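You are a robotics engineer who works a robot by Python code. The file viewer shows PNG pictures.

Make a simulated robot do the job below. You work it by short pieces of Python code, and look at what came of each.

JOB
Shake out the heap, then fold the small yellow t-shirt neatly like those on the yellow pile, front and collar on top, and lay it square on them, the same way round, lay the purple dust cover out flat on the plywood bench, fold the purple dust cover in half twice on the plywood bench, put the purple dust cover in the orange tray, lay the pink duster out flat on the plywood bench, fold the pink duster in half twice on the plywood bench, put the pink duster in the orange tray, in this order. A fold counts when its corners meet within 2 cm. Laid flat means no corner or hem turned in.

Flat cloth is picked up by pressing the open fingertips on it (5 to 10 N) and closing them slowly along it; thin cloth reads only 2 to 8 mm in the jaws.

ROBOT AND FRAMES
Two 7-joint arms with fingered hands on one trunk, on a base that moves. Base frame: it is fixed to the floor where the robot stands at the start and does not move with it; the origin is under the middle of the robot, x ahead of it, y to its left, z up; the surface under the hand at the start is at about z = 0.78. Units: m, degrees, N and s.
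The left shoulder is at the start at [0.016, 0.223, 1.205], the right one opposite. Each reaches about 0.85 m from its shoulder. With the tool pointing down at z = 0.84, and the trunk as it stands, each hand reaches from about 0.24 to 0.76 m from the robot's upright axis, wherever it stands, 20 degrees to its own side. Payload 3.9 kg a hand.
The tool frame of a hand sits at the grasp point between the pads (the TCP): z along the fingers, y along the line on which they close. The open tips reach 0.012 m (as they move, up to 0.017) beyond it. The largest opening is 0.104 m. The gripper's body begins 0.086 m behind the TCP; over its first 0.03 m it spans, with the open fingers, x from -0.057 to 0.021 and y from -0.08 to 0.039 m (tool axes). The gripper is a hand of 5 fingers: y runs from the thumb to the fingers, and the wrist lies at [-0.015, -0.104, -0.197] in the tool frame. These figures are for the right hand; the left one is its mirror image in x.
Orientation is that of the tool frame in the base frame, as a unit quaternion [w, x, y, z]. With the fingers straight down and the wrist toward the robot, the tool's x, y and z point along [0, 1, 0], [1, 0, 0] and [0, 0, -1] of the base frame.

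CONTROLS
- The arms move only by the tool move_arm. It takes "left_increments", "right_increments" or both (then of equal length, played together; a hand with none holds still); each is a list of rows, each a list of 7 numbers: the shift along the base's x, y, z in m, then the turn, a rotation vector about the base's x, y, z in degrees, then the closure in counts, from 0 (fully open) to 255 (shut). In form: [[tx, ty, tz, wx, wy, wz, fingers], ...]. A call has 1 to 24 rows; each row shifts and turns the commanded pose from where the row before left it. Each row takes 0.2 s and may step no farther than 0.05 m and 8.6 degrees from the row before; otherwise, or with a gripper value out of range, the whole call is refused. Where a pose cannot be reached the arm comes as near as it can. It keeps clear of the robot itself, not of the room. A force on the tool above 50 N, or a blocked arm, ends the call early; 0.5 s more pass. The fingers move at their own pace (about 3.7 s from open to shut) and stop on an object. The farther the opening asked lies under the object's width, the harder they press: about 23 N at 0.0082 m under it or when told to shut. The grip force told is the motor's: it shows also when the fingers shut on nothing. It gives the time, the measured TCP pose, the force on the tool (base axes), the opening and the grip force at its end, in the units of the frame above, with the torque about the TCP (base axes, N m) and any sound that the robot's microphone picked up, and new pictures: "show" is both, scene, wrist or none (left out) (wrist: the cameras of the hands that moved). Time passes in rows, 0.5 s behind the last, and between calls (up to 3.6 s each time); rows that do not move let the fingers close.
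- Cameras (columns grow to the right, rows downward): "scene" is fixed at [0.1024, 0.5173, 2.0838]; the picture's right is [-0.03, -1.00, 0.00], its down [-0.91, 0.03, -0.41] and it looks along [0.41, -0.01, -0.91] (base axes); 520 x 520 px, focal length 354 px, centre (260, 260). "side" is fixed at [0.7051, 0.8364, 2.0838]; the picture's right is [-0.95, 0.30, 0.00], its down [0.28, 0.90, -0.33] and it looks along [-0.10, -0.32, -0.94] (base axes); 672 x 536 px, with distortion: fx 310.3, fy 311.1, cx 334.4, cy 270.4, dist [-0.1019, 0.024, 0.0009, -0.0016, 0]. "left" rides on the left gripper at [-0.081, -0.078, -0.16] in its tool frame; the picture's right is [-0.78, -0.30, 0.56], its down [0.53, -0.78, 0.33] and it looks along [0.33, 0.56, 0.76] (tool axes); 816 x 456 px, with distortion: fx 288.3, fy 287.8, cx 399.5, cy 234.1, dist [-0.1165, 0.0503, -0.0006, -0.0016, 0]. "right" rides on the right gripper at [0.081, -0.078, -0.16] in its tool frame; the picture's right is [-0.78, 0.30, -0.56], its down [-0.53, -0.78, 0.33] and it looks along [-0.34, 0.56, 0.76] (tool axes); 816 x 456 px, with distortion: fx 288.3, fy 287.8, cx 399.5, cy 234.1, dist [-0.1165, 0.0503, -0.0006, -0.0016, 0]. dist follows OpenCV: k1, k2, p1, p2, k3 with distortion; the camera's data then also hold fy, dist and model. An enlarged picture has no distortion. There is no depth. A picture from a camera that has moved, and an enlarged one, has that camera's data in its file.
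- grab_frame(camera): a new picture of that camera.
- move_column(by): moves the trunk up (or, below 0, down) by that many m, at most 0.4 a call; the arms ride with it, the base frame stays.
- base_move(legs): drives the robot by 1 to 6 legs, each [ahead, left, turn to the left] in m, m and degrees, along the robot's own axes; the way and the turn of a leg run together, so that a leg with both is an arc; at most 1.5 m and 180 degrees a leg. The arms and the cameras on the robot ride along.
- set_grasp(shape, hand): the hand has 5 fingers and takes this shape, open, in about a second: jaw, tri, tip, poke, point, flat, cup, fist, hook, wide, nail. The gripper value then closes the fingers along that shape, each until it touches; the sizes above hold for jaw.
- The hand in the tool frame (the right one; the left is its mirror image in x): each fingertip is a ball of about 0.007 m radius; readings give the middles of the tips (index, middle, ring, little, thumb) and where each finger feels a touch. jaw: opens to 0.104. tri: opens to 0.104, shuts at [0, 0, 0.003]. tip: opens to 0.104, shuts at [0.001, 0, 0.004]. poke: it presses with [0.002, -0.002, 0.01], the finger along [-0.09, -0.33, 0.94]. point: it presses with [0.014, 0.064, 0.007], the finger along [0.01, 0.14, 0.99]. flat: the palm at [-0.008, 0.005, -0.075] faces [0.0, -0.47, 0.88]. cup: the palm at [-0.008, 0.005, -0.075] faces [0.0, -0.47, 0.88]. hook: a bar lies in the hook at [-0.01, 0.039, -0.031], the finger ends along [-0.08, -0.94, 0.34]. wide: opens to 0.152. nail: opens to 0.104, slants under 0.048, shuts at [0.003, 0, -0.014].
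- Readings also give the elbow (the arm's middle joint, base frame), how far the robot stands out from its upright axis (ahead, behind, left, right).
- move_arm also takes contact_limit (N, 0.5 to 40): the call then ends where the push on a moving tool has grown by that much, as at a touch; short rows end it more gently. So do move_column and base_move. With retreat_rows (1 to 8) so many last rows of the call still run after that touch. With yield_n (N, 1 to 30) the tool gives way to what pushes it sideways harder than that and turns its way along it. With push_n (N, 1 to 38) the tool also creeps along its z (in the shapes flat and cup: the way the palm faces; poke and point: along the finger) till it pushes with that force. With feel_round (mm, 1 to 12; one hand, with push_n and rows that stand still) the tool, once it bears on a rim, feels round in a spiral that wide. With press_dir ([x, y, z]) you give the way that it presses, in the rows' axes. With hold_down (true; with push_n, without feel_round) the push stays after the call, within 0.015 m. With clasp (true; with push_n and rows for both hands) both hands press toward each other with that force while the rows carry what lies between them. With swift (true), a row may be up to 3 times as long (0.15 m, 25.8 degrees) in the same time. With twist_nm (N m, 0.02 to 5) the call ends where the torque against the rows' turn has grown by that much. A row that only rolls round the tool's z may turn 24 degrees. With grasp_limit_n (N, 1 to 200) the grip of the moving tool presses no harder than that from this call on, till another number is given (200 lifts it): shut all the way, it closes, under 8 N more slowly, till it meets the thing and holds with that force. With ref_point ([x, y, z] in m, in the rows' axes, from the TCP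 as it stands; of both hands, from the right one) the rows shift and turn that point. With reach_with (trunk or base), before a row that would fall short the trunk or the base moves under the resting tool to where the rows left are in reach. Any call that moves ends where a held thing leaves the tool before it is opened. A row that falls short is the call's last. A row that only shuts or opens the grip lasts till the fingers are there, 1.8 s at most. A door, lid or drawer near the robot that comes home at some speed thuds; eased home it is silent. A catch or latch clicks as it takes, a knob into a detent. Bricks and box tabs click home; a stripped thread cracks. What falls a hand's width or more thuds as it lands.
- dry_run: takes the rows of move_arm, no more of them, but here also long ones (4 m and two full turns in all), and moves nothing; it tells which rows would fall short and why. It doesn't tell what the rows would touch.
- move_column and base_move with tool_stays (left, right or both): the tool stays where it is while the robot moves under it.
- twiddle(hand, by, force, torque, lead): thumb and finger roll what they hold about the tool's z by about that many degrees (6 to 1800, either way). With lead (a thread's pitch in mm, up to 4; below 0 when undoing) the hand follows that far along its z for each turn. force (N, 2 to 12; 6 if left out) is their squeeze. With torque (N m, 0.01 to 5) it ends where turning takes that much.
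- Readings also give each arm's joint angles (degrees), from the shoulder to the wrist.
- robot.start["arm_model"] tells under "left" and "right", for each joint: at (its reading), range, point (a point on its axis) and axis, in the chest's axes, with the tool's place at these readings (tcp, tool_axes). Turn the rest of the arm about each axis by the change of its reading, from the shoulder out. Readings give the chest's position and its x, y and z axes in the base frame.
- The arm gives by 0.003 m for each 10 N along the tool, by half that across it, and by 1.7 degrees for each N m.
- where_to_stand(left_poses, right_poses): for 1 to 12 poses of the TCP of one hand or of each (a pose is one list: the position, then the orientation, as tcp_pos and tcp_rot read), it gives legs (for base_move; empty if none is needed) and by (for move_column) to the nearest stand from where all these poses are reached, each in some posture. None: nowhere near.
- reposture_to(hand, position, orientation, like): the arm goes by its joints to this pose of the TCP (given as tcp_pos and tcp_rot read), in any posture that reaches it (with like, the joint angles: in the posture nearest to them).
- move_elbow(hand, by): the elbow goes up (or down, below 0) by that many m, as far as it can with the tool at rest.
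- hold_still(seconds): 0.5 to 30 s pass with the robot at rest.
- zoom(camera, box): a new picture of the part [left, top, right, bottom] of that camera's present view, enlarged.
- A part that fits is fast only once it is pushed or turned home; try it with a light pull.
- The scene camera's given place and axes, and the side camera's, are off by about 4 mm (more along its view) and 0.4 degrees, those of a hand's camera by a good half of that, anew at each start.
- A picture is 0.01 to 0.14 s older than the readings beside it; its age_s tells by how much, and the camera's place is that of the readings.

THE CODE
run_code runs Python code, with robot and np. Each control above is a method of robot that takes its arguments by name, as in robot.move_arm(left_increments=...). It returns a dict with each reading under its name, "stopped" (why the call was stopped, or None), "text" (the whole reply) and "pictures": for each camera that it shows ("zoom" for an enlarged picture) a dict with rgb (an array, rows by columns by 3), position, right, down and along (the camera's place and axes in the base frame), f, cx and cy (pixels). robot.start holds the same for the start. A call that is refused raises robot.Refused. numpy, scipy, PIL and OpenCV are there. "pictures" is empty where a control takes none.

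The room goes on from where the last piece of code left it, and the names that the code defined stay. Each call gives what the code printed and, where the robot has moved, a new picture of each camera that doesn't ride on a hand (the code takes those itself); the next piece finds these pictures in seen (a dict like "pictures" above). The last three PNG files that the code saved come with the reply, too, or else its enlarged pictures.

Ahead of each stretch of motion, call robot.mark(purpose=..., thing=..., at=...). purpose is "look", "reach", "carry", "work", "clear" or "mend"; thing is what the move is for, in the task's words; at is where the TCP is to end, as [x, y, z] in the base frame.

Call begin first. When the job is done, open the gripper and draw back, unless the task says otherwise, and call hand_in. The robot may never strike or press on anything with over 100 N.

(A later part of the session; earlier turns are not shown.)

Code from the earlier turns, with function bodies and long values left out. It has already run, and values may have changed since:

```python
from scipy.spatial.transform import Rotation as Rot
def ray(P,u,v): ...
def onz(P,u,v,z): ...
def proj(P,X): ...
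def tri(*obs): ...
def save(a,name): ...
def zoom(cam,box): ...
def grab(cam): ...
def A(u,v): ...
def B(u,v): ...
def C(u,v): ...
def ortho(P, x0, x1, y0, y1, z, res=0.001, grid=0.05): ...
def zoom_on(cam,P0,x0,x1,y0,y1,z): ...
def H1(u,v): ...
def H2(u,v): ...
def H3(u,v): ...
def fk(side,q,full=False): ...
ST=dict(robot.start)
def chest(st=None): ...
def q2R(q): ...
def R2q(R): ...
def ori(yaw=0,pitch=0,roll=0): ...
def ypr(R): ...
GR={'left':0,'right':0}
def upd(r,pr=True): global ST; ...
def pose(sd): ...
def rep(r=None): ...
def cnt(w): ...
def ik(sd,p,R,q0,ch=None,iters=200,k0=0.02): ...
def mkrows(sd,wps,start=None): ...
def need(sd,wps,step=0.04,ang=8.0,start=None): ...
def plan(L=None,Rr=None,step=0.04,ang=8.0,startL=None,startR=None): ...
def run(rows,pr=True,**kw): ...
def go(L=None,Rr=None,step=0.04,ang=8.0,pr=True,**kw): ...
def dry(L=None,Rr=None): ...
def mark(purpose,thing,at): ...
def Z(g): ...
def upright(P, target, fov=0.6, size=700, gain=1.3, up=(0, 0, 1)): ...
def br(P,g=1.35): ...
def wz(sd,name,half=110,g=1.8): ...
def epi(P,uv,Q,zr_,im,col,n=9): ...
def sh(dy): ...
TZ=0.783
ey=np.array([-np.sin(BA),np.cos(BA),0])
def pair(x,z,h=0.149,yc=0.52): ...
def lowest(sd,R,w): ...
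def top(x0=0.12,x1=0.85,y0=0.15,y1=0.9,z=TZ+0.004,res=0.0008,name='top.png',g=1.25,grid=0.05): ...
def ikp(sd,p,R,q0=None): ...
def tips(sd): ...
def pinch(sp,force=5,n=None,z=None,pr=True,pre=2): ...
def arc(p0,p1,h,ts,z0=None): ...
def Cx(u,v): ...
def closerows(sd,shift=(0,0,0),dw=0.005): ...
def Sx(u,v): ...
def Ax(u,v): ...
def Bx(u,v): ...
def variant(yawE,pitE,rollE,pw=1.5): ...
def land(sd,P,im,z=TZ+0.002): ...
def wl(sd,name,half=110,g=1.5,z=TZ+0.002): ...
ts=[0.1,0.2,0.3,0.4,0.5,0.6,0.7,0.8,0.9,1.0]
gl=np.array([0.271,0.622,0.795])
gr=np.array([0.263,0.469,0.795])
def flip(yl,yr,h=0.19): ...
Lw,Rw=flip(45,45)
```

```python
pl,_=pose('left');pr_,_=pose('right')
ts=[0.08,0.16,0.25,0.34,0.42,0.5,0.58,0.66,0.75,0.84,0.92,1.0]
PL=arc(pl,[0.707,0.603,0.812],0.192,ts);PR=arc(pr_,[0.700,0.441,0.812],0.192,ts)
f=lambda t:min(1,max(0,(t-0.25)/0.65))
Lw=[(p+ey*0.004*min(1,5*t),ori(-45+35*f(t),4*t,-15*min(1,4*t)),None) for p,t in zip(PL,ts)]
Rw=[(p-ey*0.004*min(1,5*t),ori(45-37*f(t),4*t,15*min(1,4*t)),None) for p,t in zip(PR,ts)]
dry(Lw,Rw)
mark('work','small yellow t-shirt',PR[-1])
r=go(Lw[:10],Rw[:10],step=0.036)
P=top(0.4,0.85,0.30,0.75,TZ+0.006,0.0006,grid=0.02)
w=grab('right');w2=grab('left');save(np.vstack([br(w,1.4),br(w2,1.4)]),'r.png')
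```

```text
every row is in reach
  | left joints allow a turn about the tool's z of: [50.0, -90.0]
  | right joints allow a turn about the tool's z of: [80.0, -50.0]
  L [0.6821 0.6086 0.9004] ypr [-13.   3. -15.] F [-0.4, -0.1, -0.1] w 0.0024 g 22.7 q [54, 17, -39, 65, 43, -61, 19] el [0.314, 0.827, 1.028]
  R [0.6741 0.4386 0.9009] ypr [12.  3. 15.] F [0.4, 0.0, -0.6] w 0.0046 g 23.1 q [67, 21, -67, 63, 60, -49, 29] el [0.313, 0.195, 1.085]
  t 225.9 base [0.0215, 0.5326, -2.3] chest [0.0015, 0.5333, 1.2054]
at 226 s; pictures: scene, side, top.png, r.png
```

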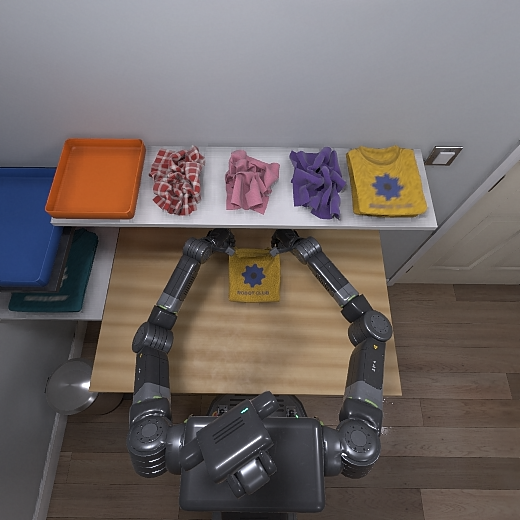

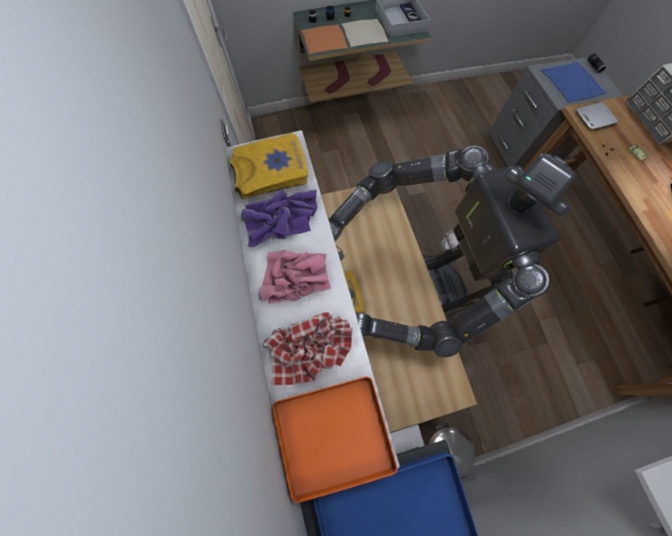

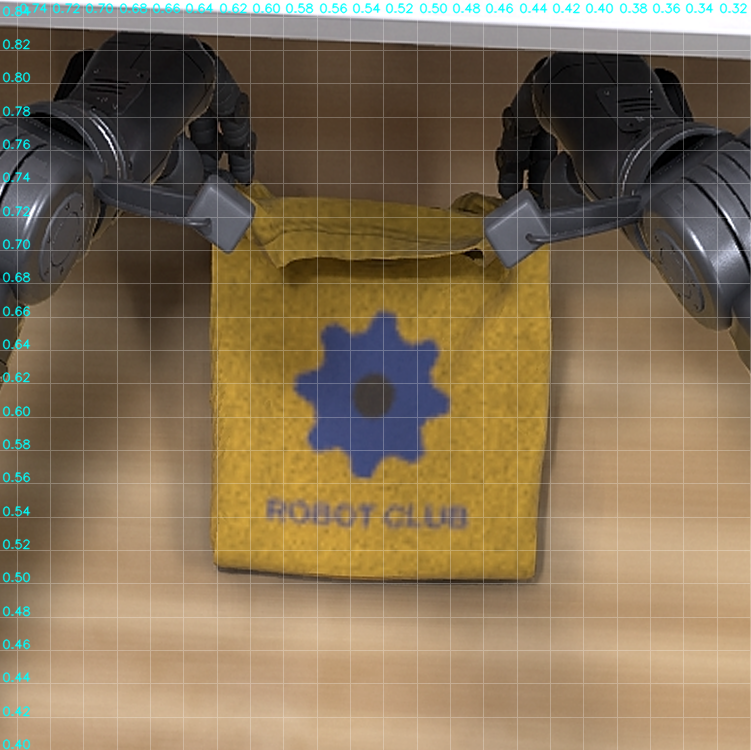

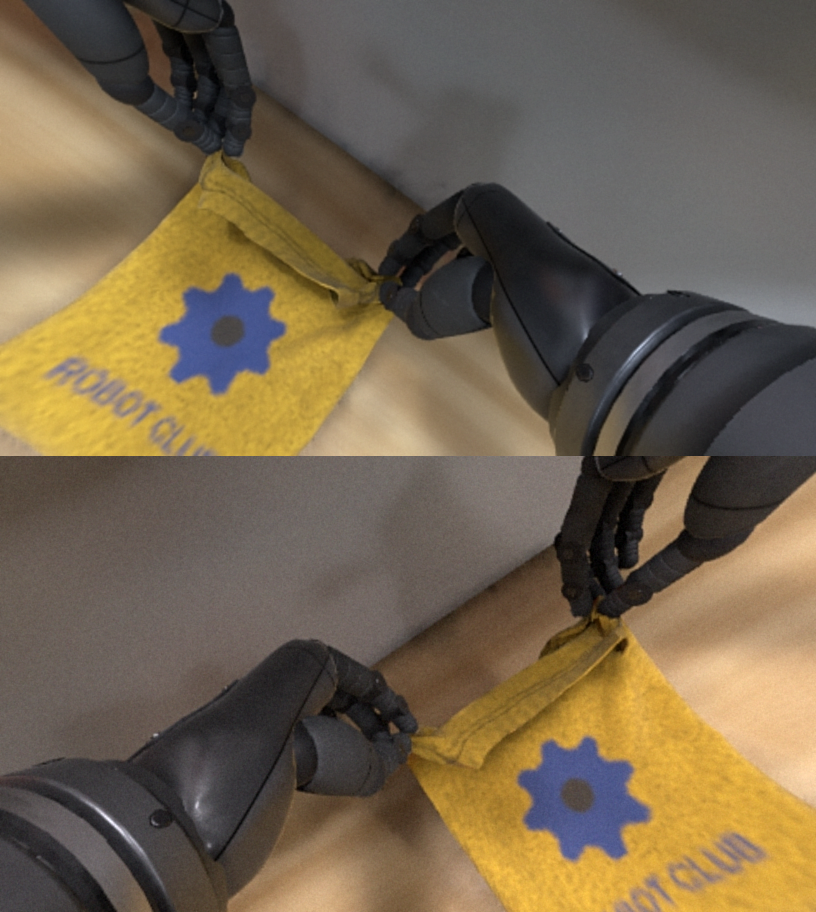

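```python
Lw=[([0.697,0.603,0.86],ori(-5,0,-18),None),([0.706,0.600,0.825],ori(0,0,-22),None),([0.708,0.599,0.812],ori(0,0,-22),None)]
Rw=[([0.690,0.443,0.86],ori(2,0,18),None),([0.699,0.445,0.825],ori(-3,0,22),None),([0.701,0.446,0.812],ori(-3,0,22),None)]
dry(Lw,Rw)
r=go(Lw,Rw,step=0.02)
P=top(0.4,0.85,0.30,0.75,TZ+0.012,0.0006,grid=0.02)
w=grab('right');w2=grab('left');save(np.vstack([br(w,1.4),br(w2,1.4)]),'r.png')
```

```text
every row is in reach
  | left joints allow a turn about the tool's z of: [30.0, -50.0]
  | right joints allow a turn about the tool's z of: [50.0, -10.0]
  L [0.7073 0.5993 0.812 ] ypr [ -0.  -0. -22.] F [0.3, 0.6, 0.1] w 0.0024 g 22.8 q [53, 9, -37, 45, 38, -47, 26] el [0.314, 0.782, 1.016]
  R [0.7003 0.4463 0.8122] ypr [-3. -0. 22.] F [0.6, -0.5, 0.2] w 0.0046 g 22.8 q [62, 11, -67, 43, 56, -38, 38] el [0.315, 0.25, 1.054]
  t 227.6 base [0.0215, 0.5326, -2.3] chest [0.0015, 0.5333, 1.2051]
at 228 s; pictures: scene, side, top.png, r.png
```

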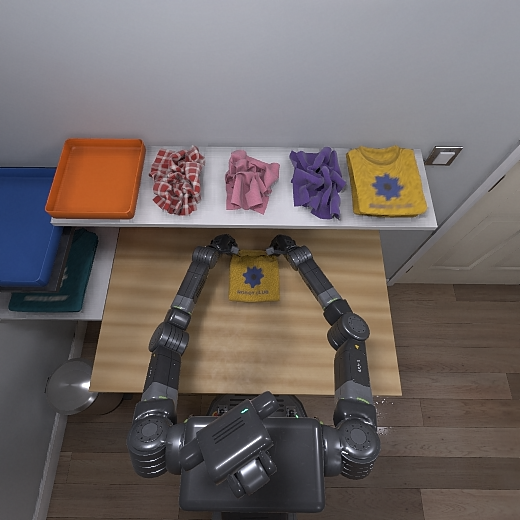

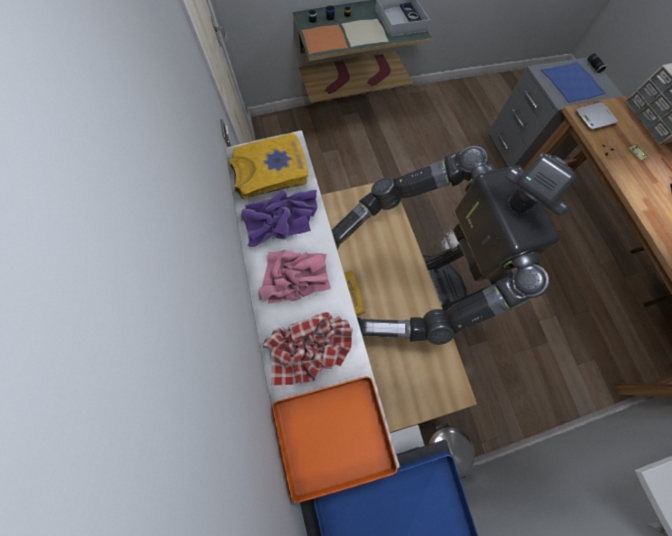

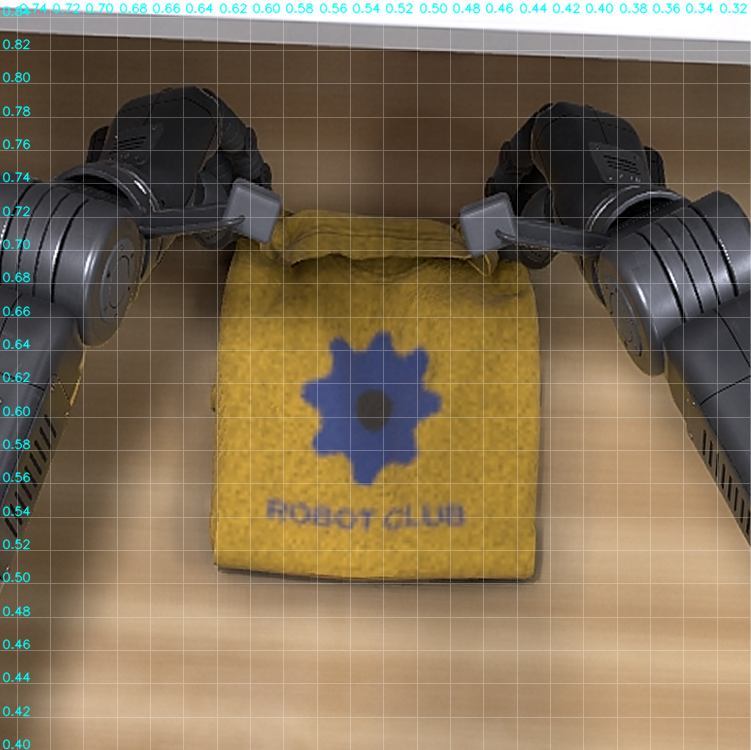

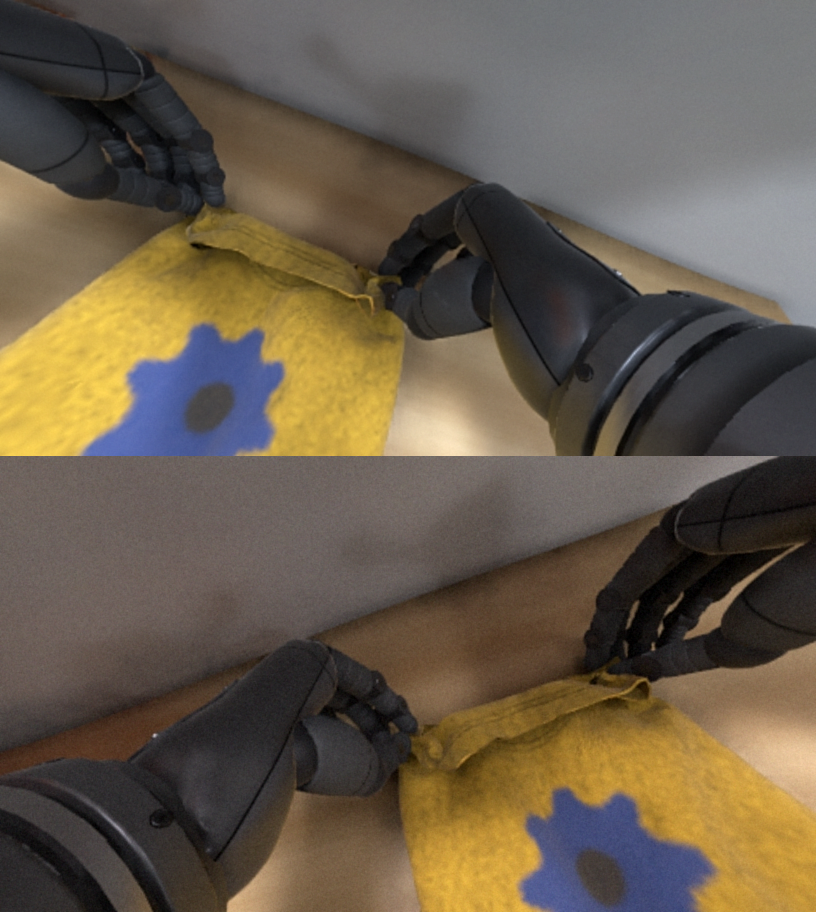

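```python
mark('clear','small yellow t-shirt',[0.71,0.40,0.86])
r=go([([0.712,0.603,0.811],None,None,2),([0.722,0.604,0.811],None,cnt(0.03),4),(None,None,None,1)],[([0.704,0.442,0.811],None,None,2),([0.714,0.441,0.811],None,cnt(0.03),4),(None,None,None,1)])
if min(ST['left_width'],ST['right_width'])>0.022:
    r=go([([0.722,0.612,0.835],None,None),([0.69,0.67,0.865],ori(-20,8,-15),None)],[([0.714,0.433,0.835],None,None),([0.68,0.375,0.865],ori(20,8,15),None)],step=0.03)
P=top(0.45,0.80,0.36,0.70,TZ+0.012,0.0004,grid=0.02)
a_=zoom('left',[420,190,700,440]);b_=zoom('right',[110,190,390,440]);save(br(a_,1.7),'l.png');save(br(b_,1.6),'r.png')
```

```text
| left joints allow a turn about the tool's z of: [20.0, -40.0]
  | right joints allow a turn about the tool's z of: [40.0, 0.0]
  L [0.7223 0.6037 0.8118] ypr [ -0.  -0. -22.] F [-0.6, -0.1, 0.2] w 0.0283 g 0.0 q [56, 7, -36, 37, 41, -44, 21] el [0.326, 0.77, 1.031]
  R [0.7138 0.4405 0.8109] ypr [-3. -0. 22.] F [0.2, 0.1, -0.4] w 0.0305 g 0.2 q [64, 8, -65, 34, 61, -36, 30] el [0.322, 0.268, 1.061]
  t 230.4 base [0.0215, 0.5326, -2.3] chest [0.0018, 0.5334, 1.2051]
  | left joints allow a turn about the tool's z of: [40.0, -100.0]
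  | right joints allow a turn about the tool's z of: [100.0, -30.0]
  L [0.6897 0.6706 0.8646] ypr [-20.   8. -15.] F [-0.4, 0.1, 0.1] w 0.0283 g 0.1 q [50, 22, -34, 60, 56, -52, -4] el [0.295, 0.856, 1.015]
  R [0.6796 0.3747 0.8654] ypr [20.  8. 15.] F [0.4, -0.1, -0.2] w 0.0305 g 0.0 q [62, 26, -62, 56, 77, -41, -1] el [0.292, 0.17, 1.066]
  t 232.1 base [0.0215, 0.5326, -2.3] chest [0.0017, 0.5333, 1.2053]
at 232 s; pictures: scene, side, top.png, l.png, r.png
```

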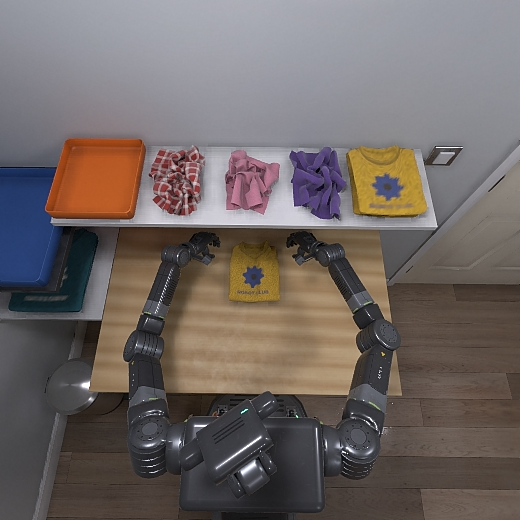

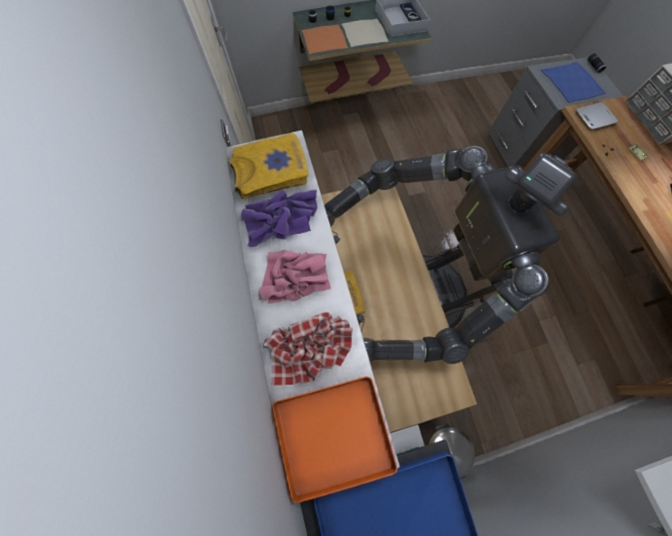

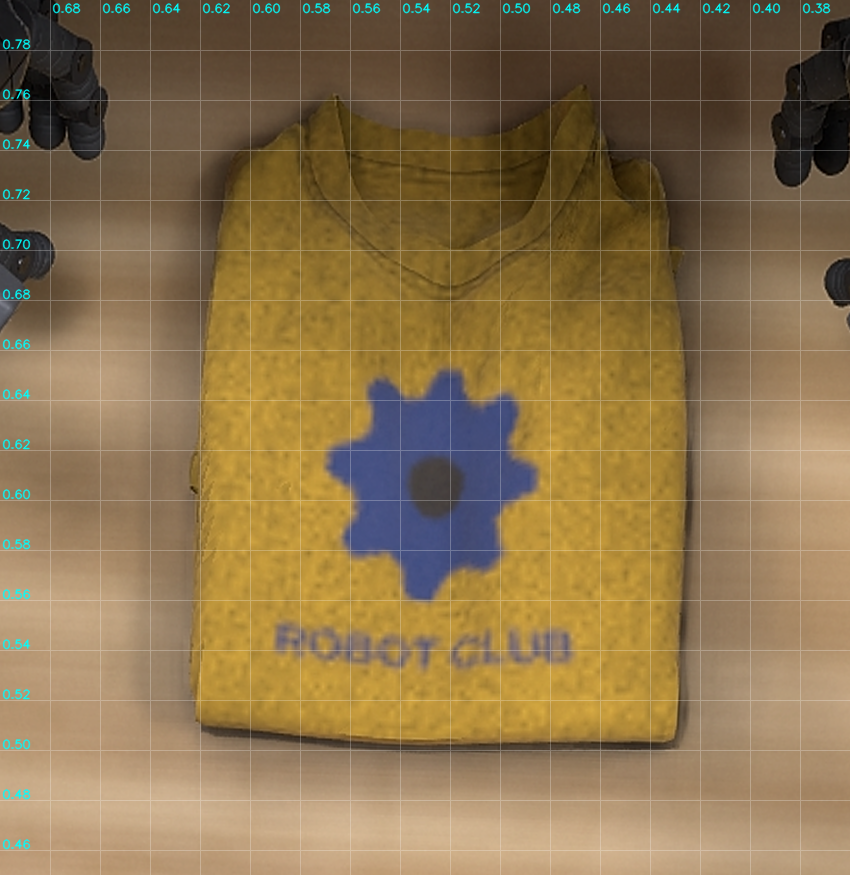

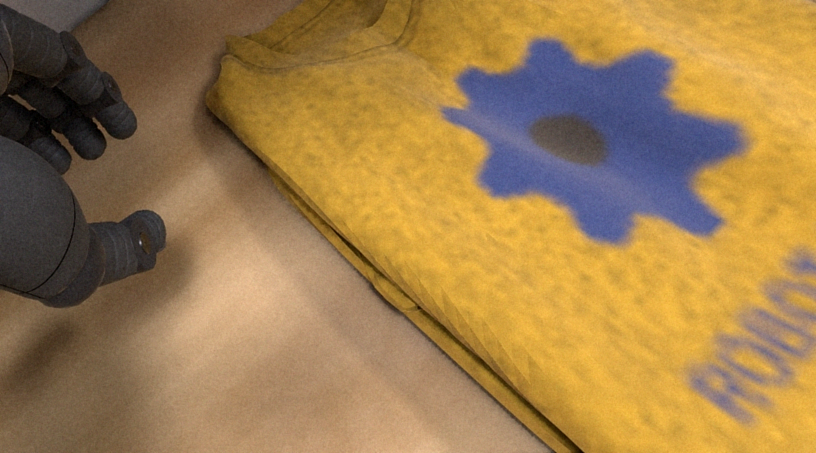

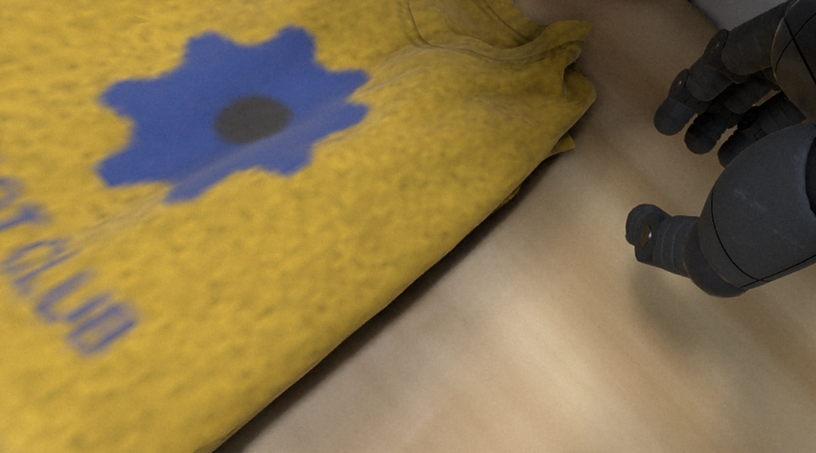

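```python
Pp=P
def O(u,v,z=TZ+0.012,x1=0.80,y1=0.70,res=0.0004): # pixel of the last top view -> ray
    q=proj(Pp,[x1-v*res,y1-u*res,z]);return (Pp,q[0],q[1])
print('flower',tri(O(437,487),(a_,570,140),(b_,254,118)))
print('L collar tip',tri(O(335,94),(a_,228,40)))
print('R collar tip',tri(O(584,86),(b_,590,22)))
print('L shoulder',tri(O(238,155),(a_,207,98)))
print('R shoulder',tri(O(655,165),(b_,597,92)))
print('R hem corner',tri(O(682,250),(b_,576,146)))
for uv in((280,185),(330,230),(400,310)):print('L lower edge',onz(a_,*uv,TZ+0.004))
for uv in((520,192),(505,205)):print('R lower edge',onz(b_,*uv,TZ+0.004))
def tilt(R,a): return Rot.from_euler('y',-a,degrees=True).as_matrix()@R
# reach on the pile from a stand at (0.065,0.14), trunk up 0.07
chp=(np.array([0.043,0.142,1.275]),Rot.from_euler('z',-2.3,degrees=True).as_matrix())
for p,pt_,tl in(([0.772,0,1.275],10,15),([0.70,0,1.42],10,30),([0.58,0,1.47],10,45),([0.45,0,1.40],10,45)):
    for sd,y,s in(('left',0.225,-1),('right',0.055,1)):
        q,e,an,pts=ik(sd,[p[0],y,p[2]],tilt(ori(55*s,pt_),tl),[60,30,-45,80,80,-50,0],chp,k0=0.005);print(sd,p,np.round(q),round(e,3),round(an,1),pts[3],pts[5])
```

```text
flower (array([0.6045, 0.5249, 0.7962]), [0.0004, 0.0017, 0.0015])
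L collar tip (array([0.7676, 0.5662, 0.7838]), [0.0005, 0.0005])
R collar tip (array([0.7549, 0.4673, 0.8154]), [0.0002, 0.0002])
L shoulder (array([0.7428, 0.6055, 0.7857]), [0.0002, 0.0002])
R shoulder (array([0.735 , 0.4377, 0.7937]), [0.0004, 0.0004])
R hem corner (array([0.7097, 0.4257, 0.775 ]), [0.0004, 0.0004])
L lower edge [0.6742 0.617  0.787 ]
L lower edge [0.6433 0.6176 0.787 ]
L lower edge [0.6041 0.6236 0.787 ]
R lower edge [0.664  0.4247 0.787 ]
R lower edge [0.6544 0.4249 0.787 ]
left [0.772, 0, 1.275] [ 90.  19. -48.  48.  79. -66. -36.] 0.0 0.0 [0.41   0.4383 1.2879] [0.6623 0.3459 1.428 ]
right [0.772, 0, 1.275] [ 93.  10. -48.  38.  81. -65. -41.] 0.0 0.0 [ 0.3961 -0.1385  1.3028] [ 0.6623 -0.0659  1.428 ]
left [0.7, 0, 1.42] [ 97.  27. -47.  72.  75. -68. -22.] 0.0 0.0 [0.3905 0.4857 1.3263] [0.5545 0.3459 1.5394]
right [0.7, 0, 1.42] [ 98.  20. -48.  66.  76. -66. -25.] 0.0 0.0 [ 0.3762 -0.1978  1.3328] [ 0.5545 -0.066   1.5394]
left [0.58, 0, 1.47] [ 98.  39. -44. 104.  68. -68.  -5.] 0.0 0.0 [0.3576 0.5459 1.3257] [0.4085 0.3459 1.5476]
right [0.58, 0, 1.47] [ 98.  33. -46. 101.  68. -66.  -7.] 0.0 0.0 [ 0.343  -0.2645  1.3283] [ 0.4085 -0.066   1.5476]
left [0.45, 0, 1.4] [ 94.  50. -40. 136.  68. -75.  17.] 0.0 0.0 [0.3202 0.5937 1.3082] [0.2785 0.3459 1.4776]
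right [0.45, 0, 1.4] [ 94.  45. -43. 133.  66. -73.  16.] 0.0 0.0 [ 0.3059 -0.3146  1.3065] [ 0.2785 -0.066   1.4776]
at 232 s; pictures: none, as the robot has not moved
```

```python
mark('reach','small yellow t-shirt',[0.692,0.435,0.80])
r=upd(robot.base_move(legs=[[0.045,0,0]]),False)
OLc=ori(-60,10);ORc=ori(60,10)
Lw=[([0.694,0.607,0.835],OLc,cnt(0.034))];Rw=[([0.692,0.434,0.835],ORc,cnt(0.034))]
dry(Lw+[([0.694,0.607,0.793],OLc,None)],Rw+[([0.692,0.434,0.793],ORc,None)])
r=go(Lw,Rw)
a_=wl('left','l.png',90,1.7);b_=wl('right','r.png',90,1.6)
```

```text
every row is in reach
  | left joints allow a turn about the tool's z of: [30.0, -150.0]
  | right joints allow a turn about the tool's z of: [140.0, -20.0]
  L [0.6942 0.6075 0.8343] ypr [-60.  10.   0.] F [-0.5, 0.0, 0.3] w 0.031 g 0.0 q [51, 17, -38, 56, 72, -58, -49] el [0.349, 0.829, 1.013]
  R [0.6918 0.4341 0.8343] ypr [60. 10.  0.] F [0.4, -0.2, -0.2] w 0.0334 g 0.0 q [60, 18, -59, 49, 91, -51, -53] el [0.349, 0.212, 1.051]
  t 235.4 base [0.0709, 0.5306, -2.2] chest [0.0477, 0.5316, 1.2053]
at 235 s; pictures: scene, side, l.png, r.png
```

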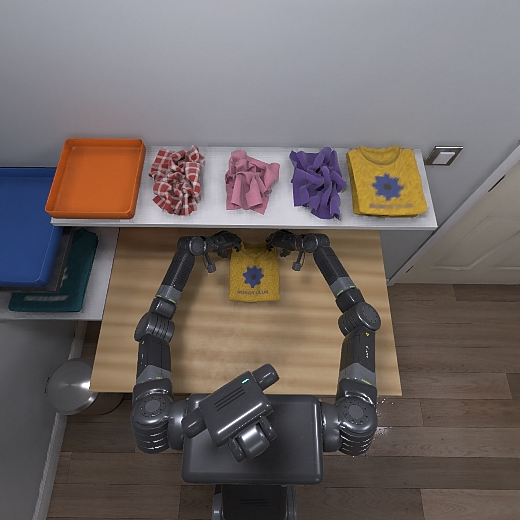

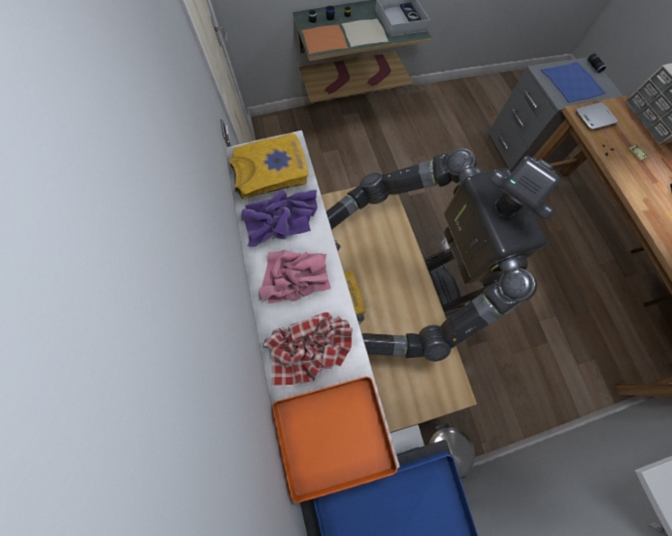

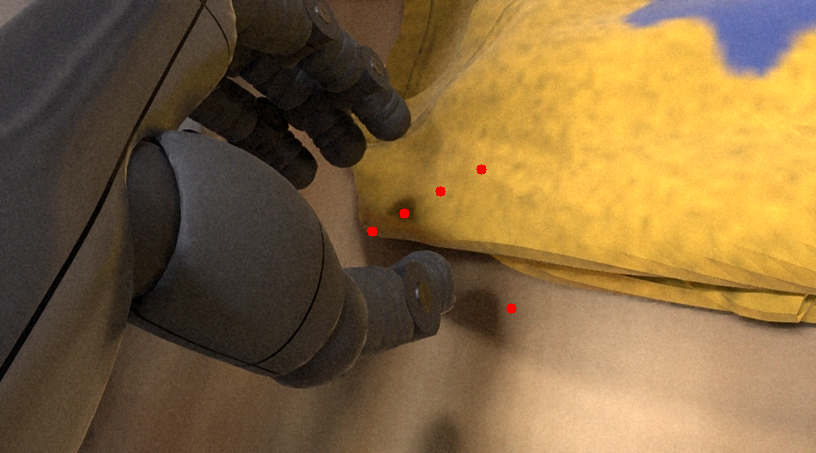

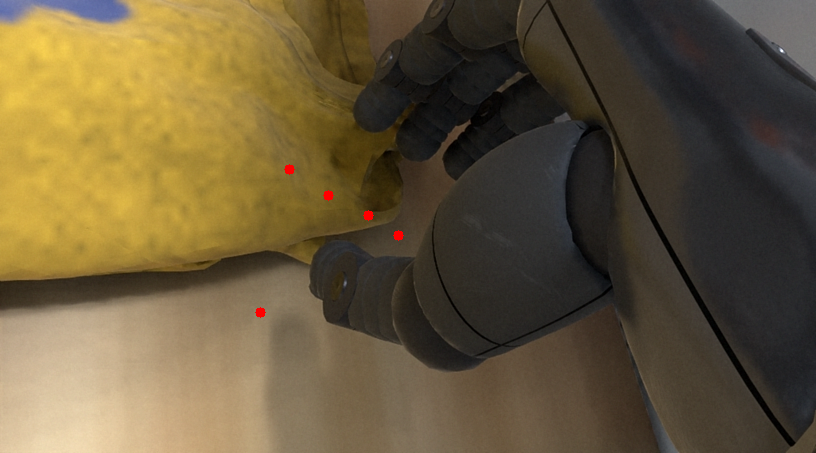

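```python
mark('work','small yellow t-shirt',[0.697,0.447,0.795])
r=pinch({'left':((0.690,0.604),(0.005,-0.009)),'right':((0.692,0.437),(0.005,0.009))},force=6,z=TZ+0.017)
a_=wz('left','l0.png',half=100,g=1.7);b_=wz('right','r0.png',half=100,g=1.6)
if not r['stopped']:
    pl,_=pose('left');pr_,_=pose('right')
    mark('carry','small yellow t-shirt',[0.775,0.062,1.275])
    r=go([(pl+[-0.008,0.004,0.055],ori(-60,18),None)],[(pr_+[-0.008,-0.004,0.055],ori(60,18),None)],step=0.015)
    a_=wz('left','l.png',half=150,g=1.7);b_=wz('right','r.png',half=150,g=1.6)
    P=top(0.45,0.80,0.36,0.70,TZ+0.012,0.0005,grid=0.02)
```

```text
| left joints allow a turn about the tool's z of: [20.0, -140.0]
  | right joints allow a turn about the tool's z of: [20.0, -10.0]
  L [0.6947 0.5934 0.7971] ypr [-60.  10.  -0.] F [-1.7, 1.3, 6.3] w 0.0127 g 22.7 q [50, 13, -37, 48, 73, -54, -55] el [0.35, 0.806, 1.006]
  R [0.6986 0.4479 0.7949] ypr [60. 10.  0.] F [0.4, -1.4, 4.8] w 0.0096 g 22.6 q [59, 11, -56, 35, 93, -49, -63] el [0.355, 0.251, 1.043]
  t 239.3 base [0.0709, 0.5306, -2.2] chest [0.0458, 0.5315, 1.2053]
  | left joints allow a turn about the tool's z of: [40.0, -170.0]
  | right joints allow a turn about the tool's z of: [20.0, -30.0]
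  L [0.6871 0.5975 0.849 ] ypr [-60.  18.  -0.] F [-0.3, -0.2, -0.4] w 0.0094 g 23.0 q [46, 19, -34, 62, 75, -55, -50] el [0.33, 0.839, 0.995]
  R [0.6902 0.4437 0.8461] ypr [60. 18. -0.] F [0.5, -0.1, -0.6] w 0.0082 g 23.7 q [56, 19, -53, 53, 93, -48, -57] el [0.335, 0.202, 1.0329]
  t 240.9 base [0.0709, 0.5306, -2.2] chest [0.0476, 0.5315, 1.2053]
at 241 s; pictures: scene, side, l.png, r.png, top.png
```

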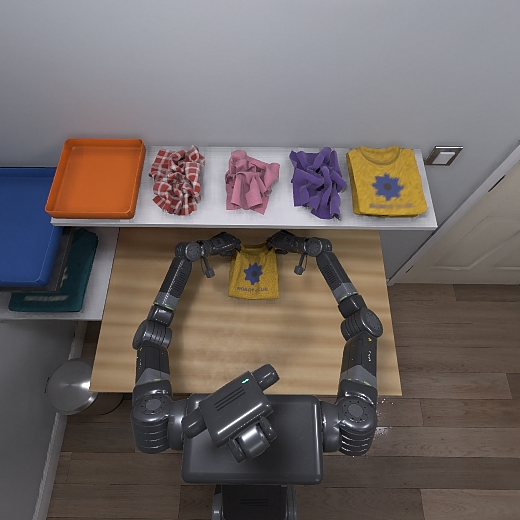

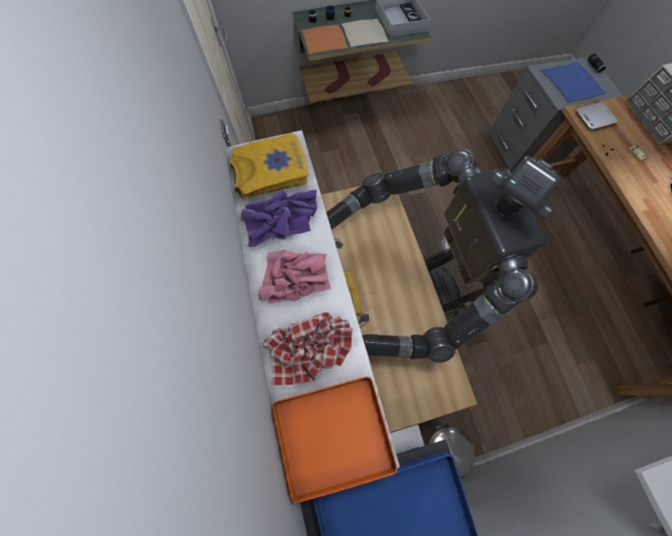

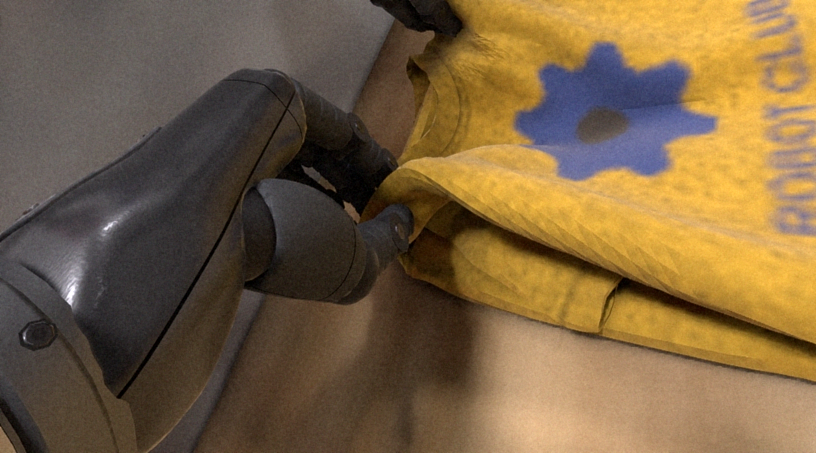

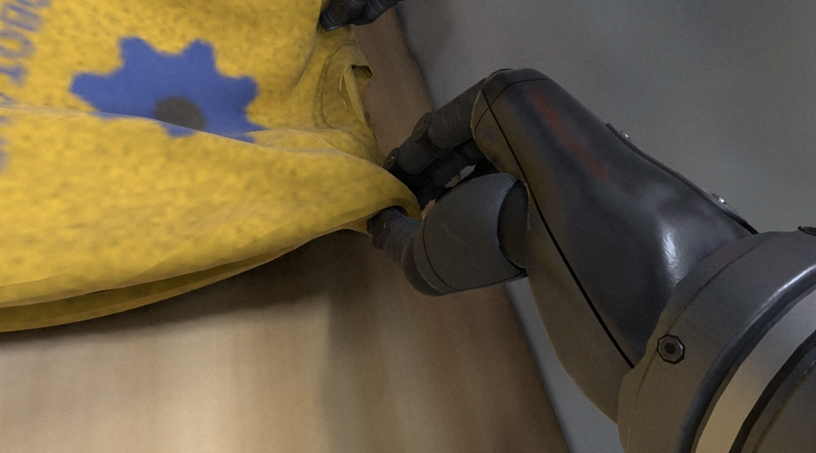

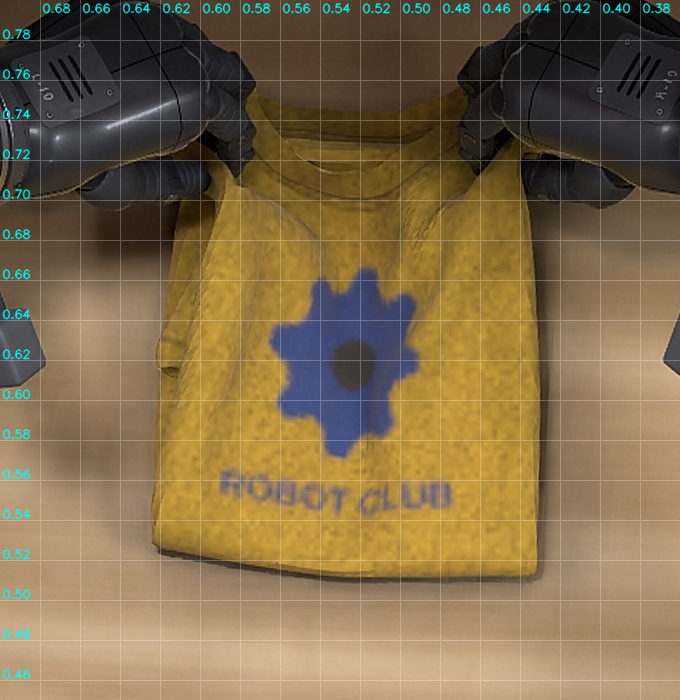

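```python
for uv in((402,258),(408,276),(470,302),(540,320),(600,335),(800,378)):print(uv,onz(a_,*uv,TZ+0.004))
c_=zoom('left',[385,270,535,380]);save(br(c_,2.0),'l.png')
d_=zoom('right',[230,260,420,380]);save(br(d_,1.8),'r.png')
```

```text
(402, 258) [0.7376 0.5963 0.787 ]
(408, 276) [0.7285 0.6073 0.787 ]
(470, 302) [0.6815 0.617  0.787 ]
(540, 320) [0.6432 0.6203 0.787 ]
(600, 335) [0.6174 0.6223 0.787 ]
(800, 378) [0.5588 0.6248 0.787 ]
at 242 s; pictures: l.png, r.png
```

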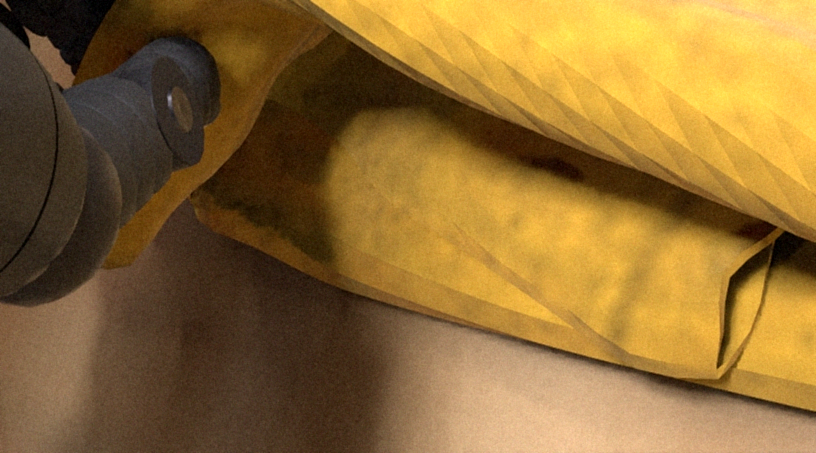

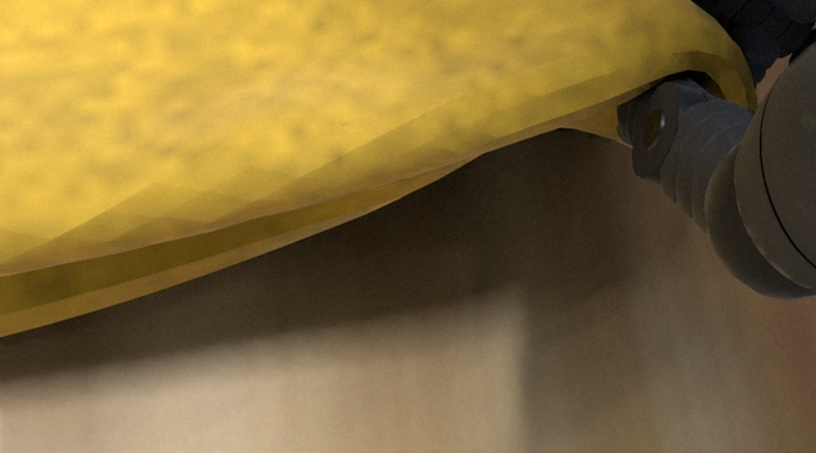

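```python
mark('mend','small yellow t-shirt',[0.703,0.603,0.797])
r=go([([0.700,0.599,0.822],ori(-62,8),None),([0.705,0.600,0.808],ori(-64,0),None),([0.703,0.606,0.808],None,cnt(0.04),5),(None,None,None,1)],
     [([0.700,0.443,0.825],ori(60,14),None),([0.706,0.443,0.812],ori(60,12),None),(None,None,None,5),(None,None,None,1)],step=0.015)
a_=wl('left','l0.png',100,1.8)
P=top(0.45,0.80,0.36,0.70,TZ+0.012,0.0005,grid=0.02)
```

```text
| left joints allow a turn about the tool's z of: [10.0, -130.0]
  | right joints allow a turn about the tool's z of: [20.0, -10.0]
  L [0.7033 0.6058 0.808 ] ypr [-64.  -0.  -0.] F [-0.2, -0.2, 0.3] w 0.0415 g 0.0 q [59, 10, -42, 37, 69, -62, -55] el [0.378, 0.784, 1.045]
  R [0.7061 0.4434 0.8119] ypr [60. 12.  0.] F [-0.1, -0.3, -0.1] w 0.0079 g 22.7 q [60, 12, -54, 37, 92, -50, -63] el [0.355, 0.244, 1.045]
  t 243.9 base [0.0709, 0.5306, -2.2] chest [0.0479, 0.5314, 1.2053]
at 244 s; pictures: scene, side, l0.png, top.png
```

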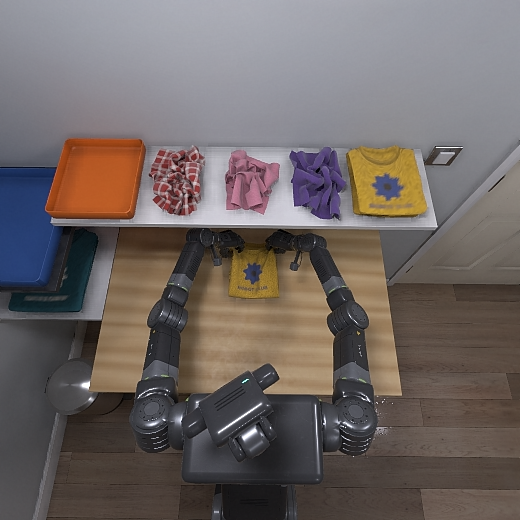

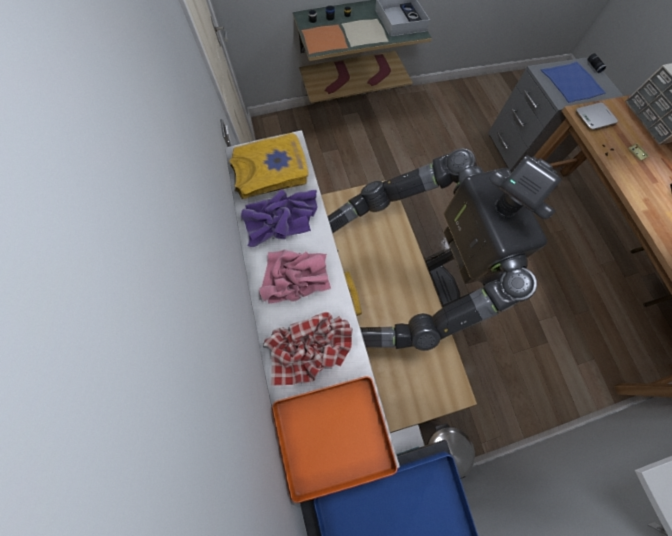

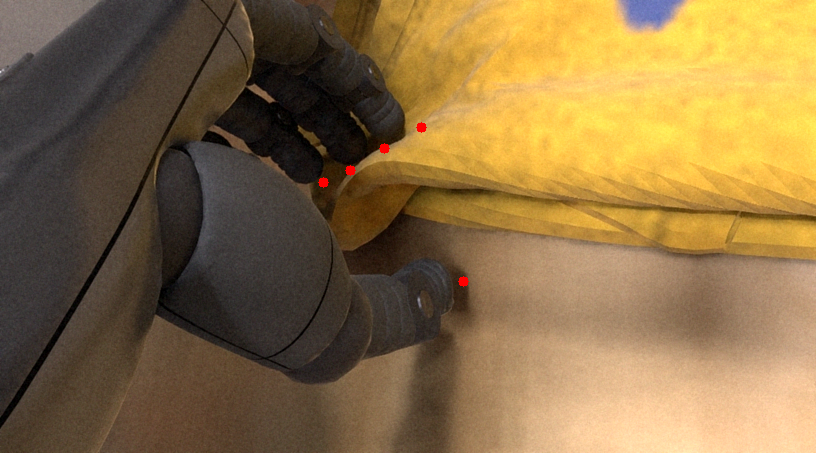

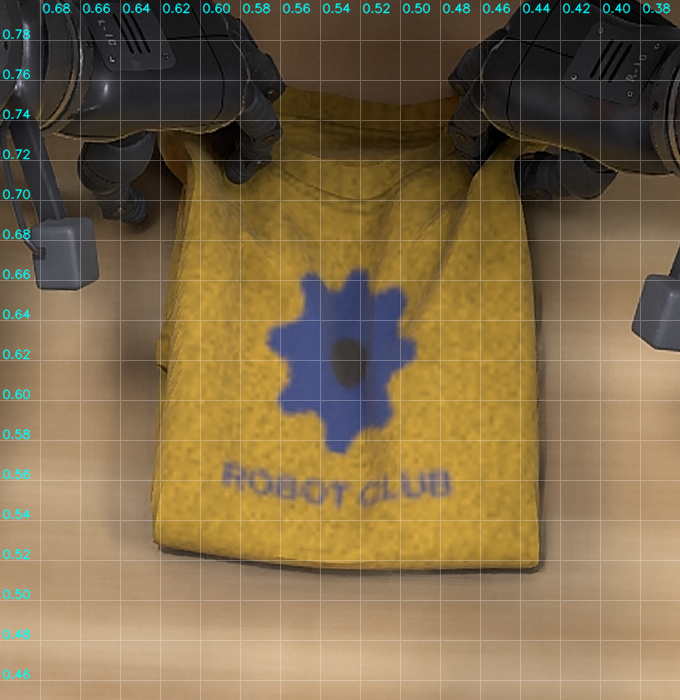

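```python
r=go([([0.702,0.602,0.799],ori(-64,5),None)],step=0.01,pr=False)
g0=GR['left']
r=run({'left_increments':[Z(g0)]*3},push_n=7)
print(tips('left'))
if not r['stopped']:
    r=run({'left_increments':closerows('left',(0.003,-0.008,-0.002),0.005)},push_n=7)
    print(tips('left'))
    a_=wz('left','l0.png',half=90,g=1.8)
```

```text
| left joints allow a turn about the tool's z of: [10.0, -130.0]
  L [0.7027 0.6022 0.7987] ypr [-64.   5.   0.] F [-0.1, 0.9, 4.9] w 0.0401 g 0.0 q [56, 11, -38, 39, 72, -59, -60] el [0.368, 0.79, 1.03]
  R [0.7059 0.4436 0.8121] ypr [60. 12.  0.] F [-0.2, -0.4, -0.2] w 0.0079 g 22.6 q [60, 12, -54, 37, 92, -50, -63] el [0.356, 0.245, 1.046]
  t 245.5 base [0.0709, 0.5306, -2.2] chest [0.0472, 0.5316, 1.2054]
[[0.7091 0.5758 0.7973]
 [0.7249 0.5819 0.7977]
 [0.7398 0.5895 0.8014]
 [0.7519 0.5947 0.8131]
 [0.6911 0.627  0.7929]]
  | left joints allow a turn about the tool's z of: [10.0, -130.0]
  L [0.7068 0.5911 0.8001] ypr [-64.   6.   0.] F [1.2, -1.1, 7.6] w 0.0 g 7.9 q [57, 9, -38, 36, 72, -58, -61] el [0.373, 0.78, 1.035]
  R [0.7057 0.4431 0.812 ] ypr [60. 12.  0.] F [0.1, -0.1, -0.2] w 0.0079 g 22.6 q [60, 12, -54, 37, 92, -50, -63] el [0.356, 0.245, 1.046]
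  t 247.9 base [0.0709, 0.5306, -2.2] chest [0.0469, 0.531, 1.2053]
[[0.7063 0.5788 0.7974]
 [0.7205 0.589  0.7954]
 [0.7326 0.6032 0.8006]
 [0.7445 0.6095 0.8117]
 [0.7031 0.5988 0.7954]]
at 248 s; pictures: scene, side, l0.png
```

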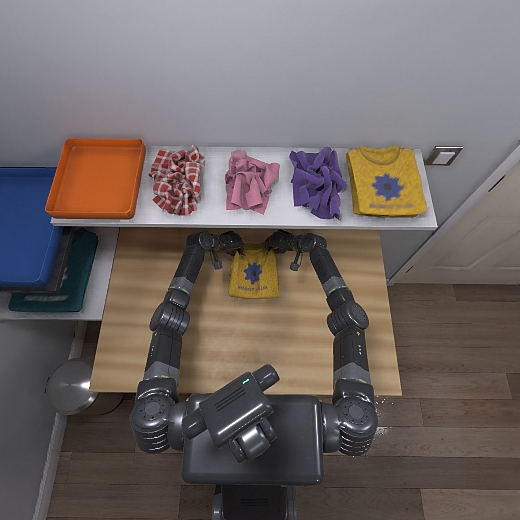

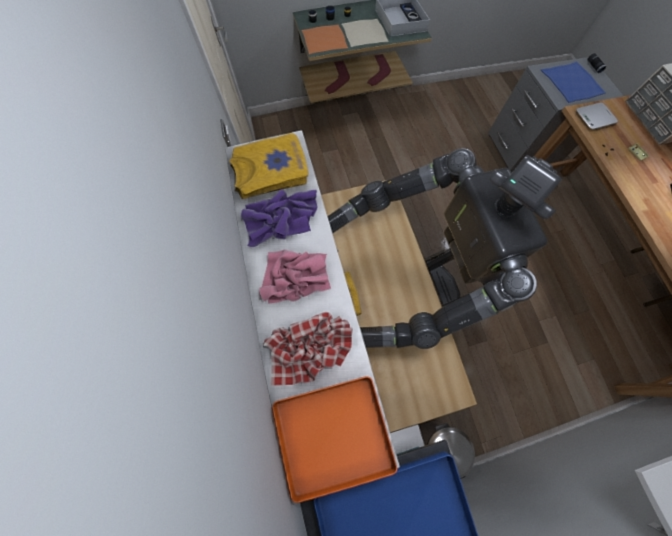

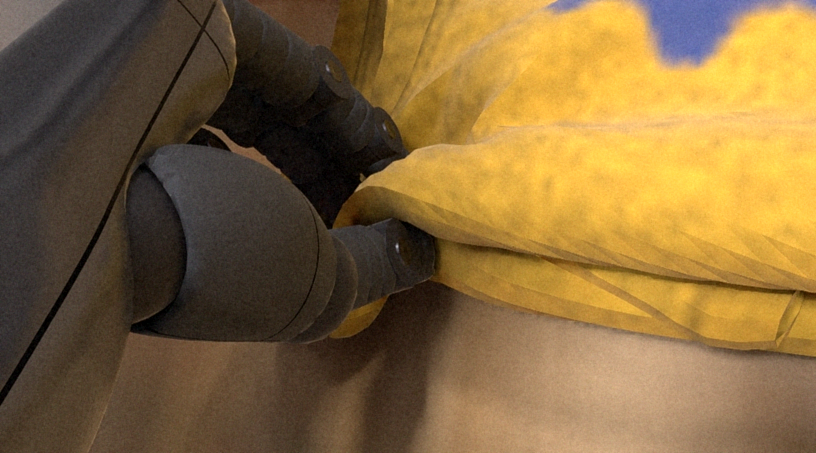

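```python
r=run({'left_increments':[Z(255)]},pr=False)
r=go([([0.699,0.597,0.845],ori(-62,14),None)],[([0.700,0.442,0.845],ori(60,16),None)],step=0.015)
a_=wz('left','l.png',half=130,g=1.8)
print(ST['left_fingertips'])
```

```text
| left joints allow a turn about the tool's z of: [30.0, -150.0]
  | right joints allow a turn about the tool's z of: [20.0, -20.0]
  L [0.6991 0.599  0.8398] ypr [-62.  14.   0.] F [-0.4, -0.1, 0.0] w 0.0 g 22.8 q [50, 16, -34, 54, 74, -58, -54] el [0.349, 0.82, 1.01]
  R [0.6998 0.4423 0.8445] ypr [60. 16.  0.] F [0.1, 0.4, -0.7] w 0.005 g 23.2 q [58, 17, -52, 48, 92, -50, -59] el [0.345, 0.217, 1.041]
  t 251.0 base [0.0709, 0.5306, -2.2] chest [0.0477, 0.5315, 1.2053]
[[-0.0056, 0.0077, 0.0043], [0.012, 0.0067, 0.0048], [0.0285, 0.0004, -0.0003], [0.0432, 0.002, -0.0122], [0.0007, -0.0065, 0.0037]]
at 251 s; pictures: scene, side, l.png
```

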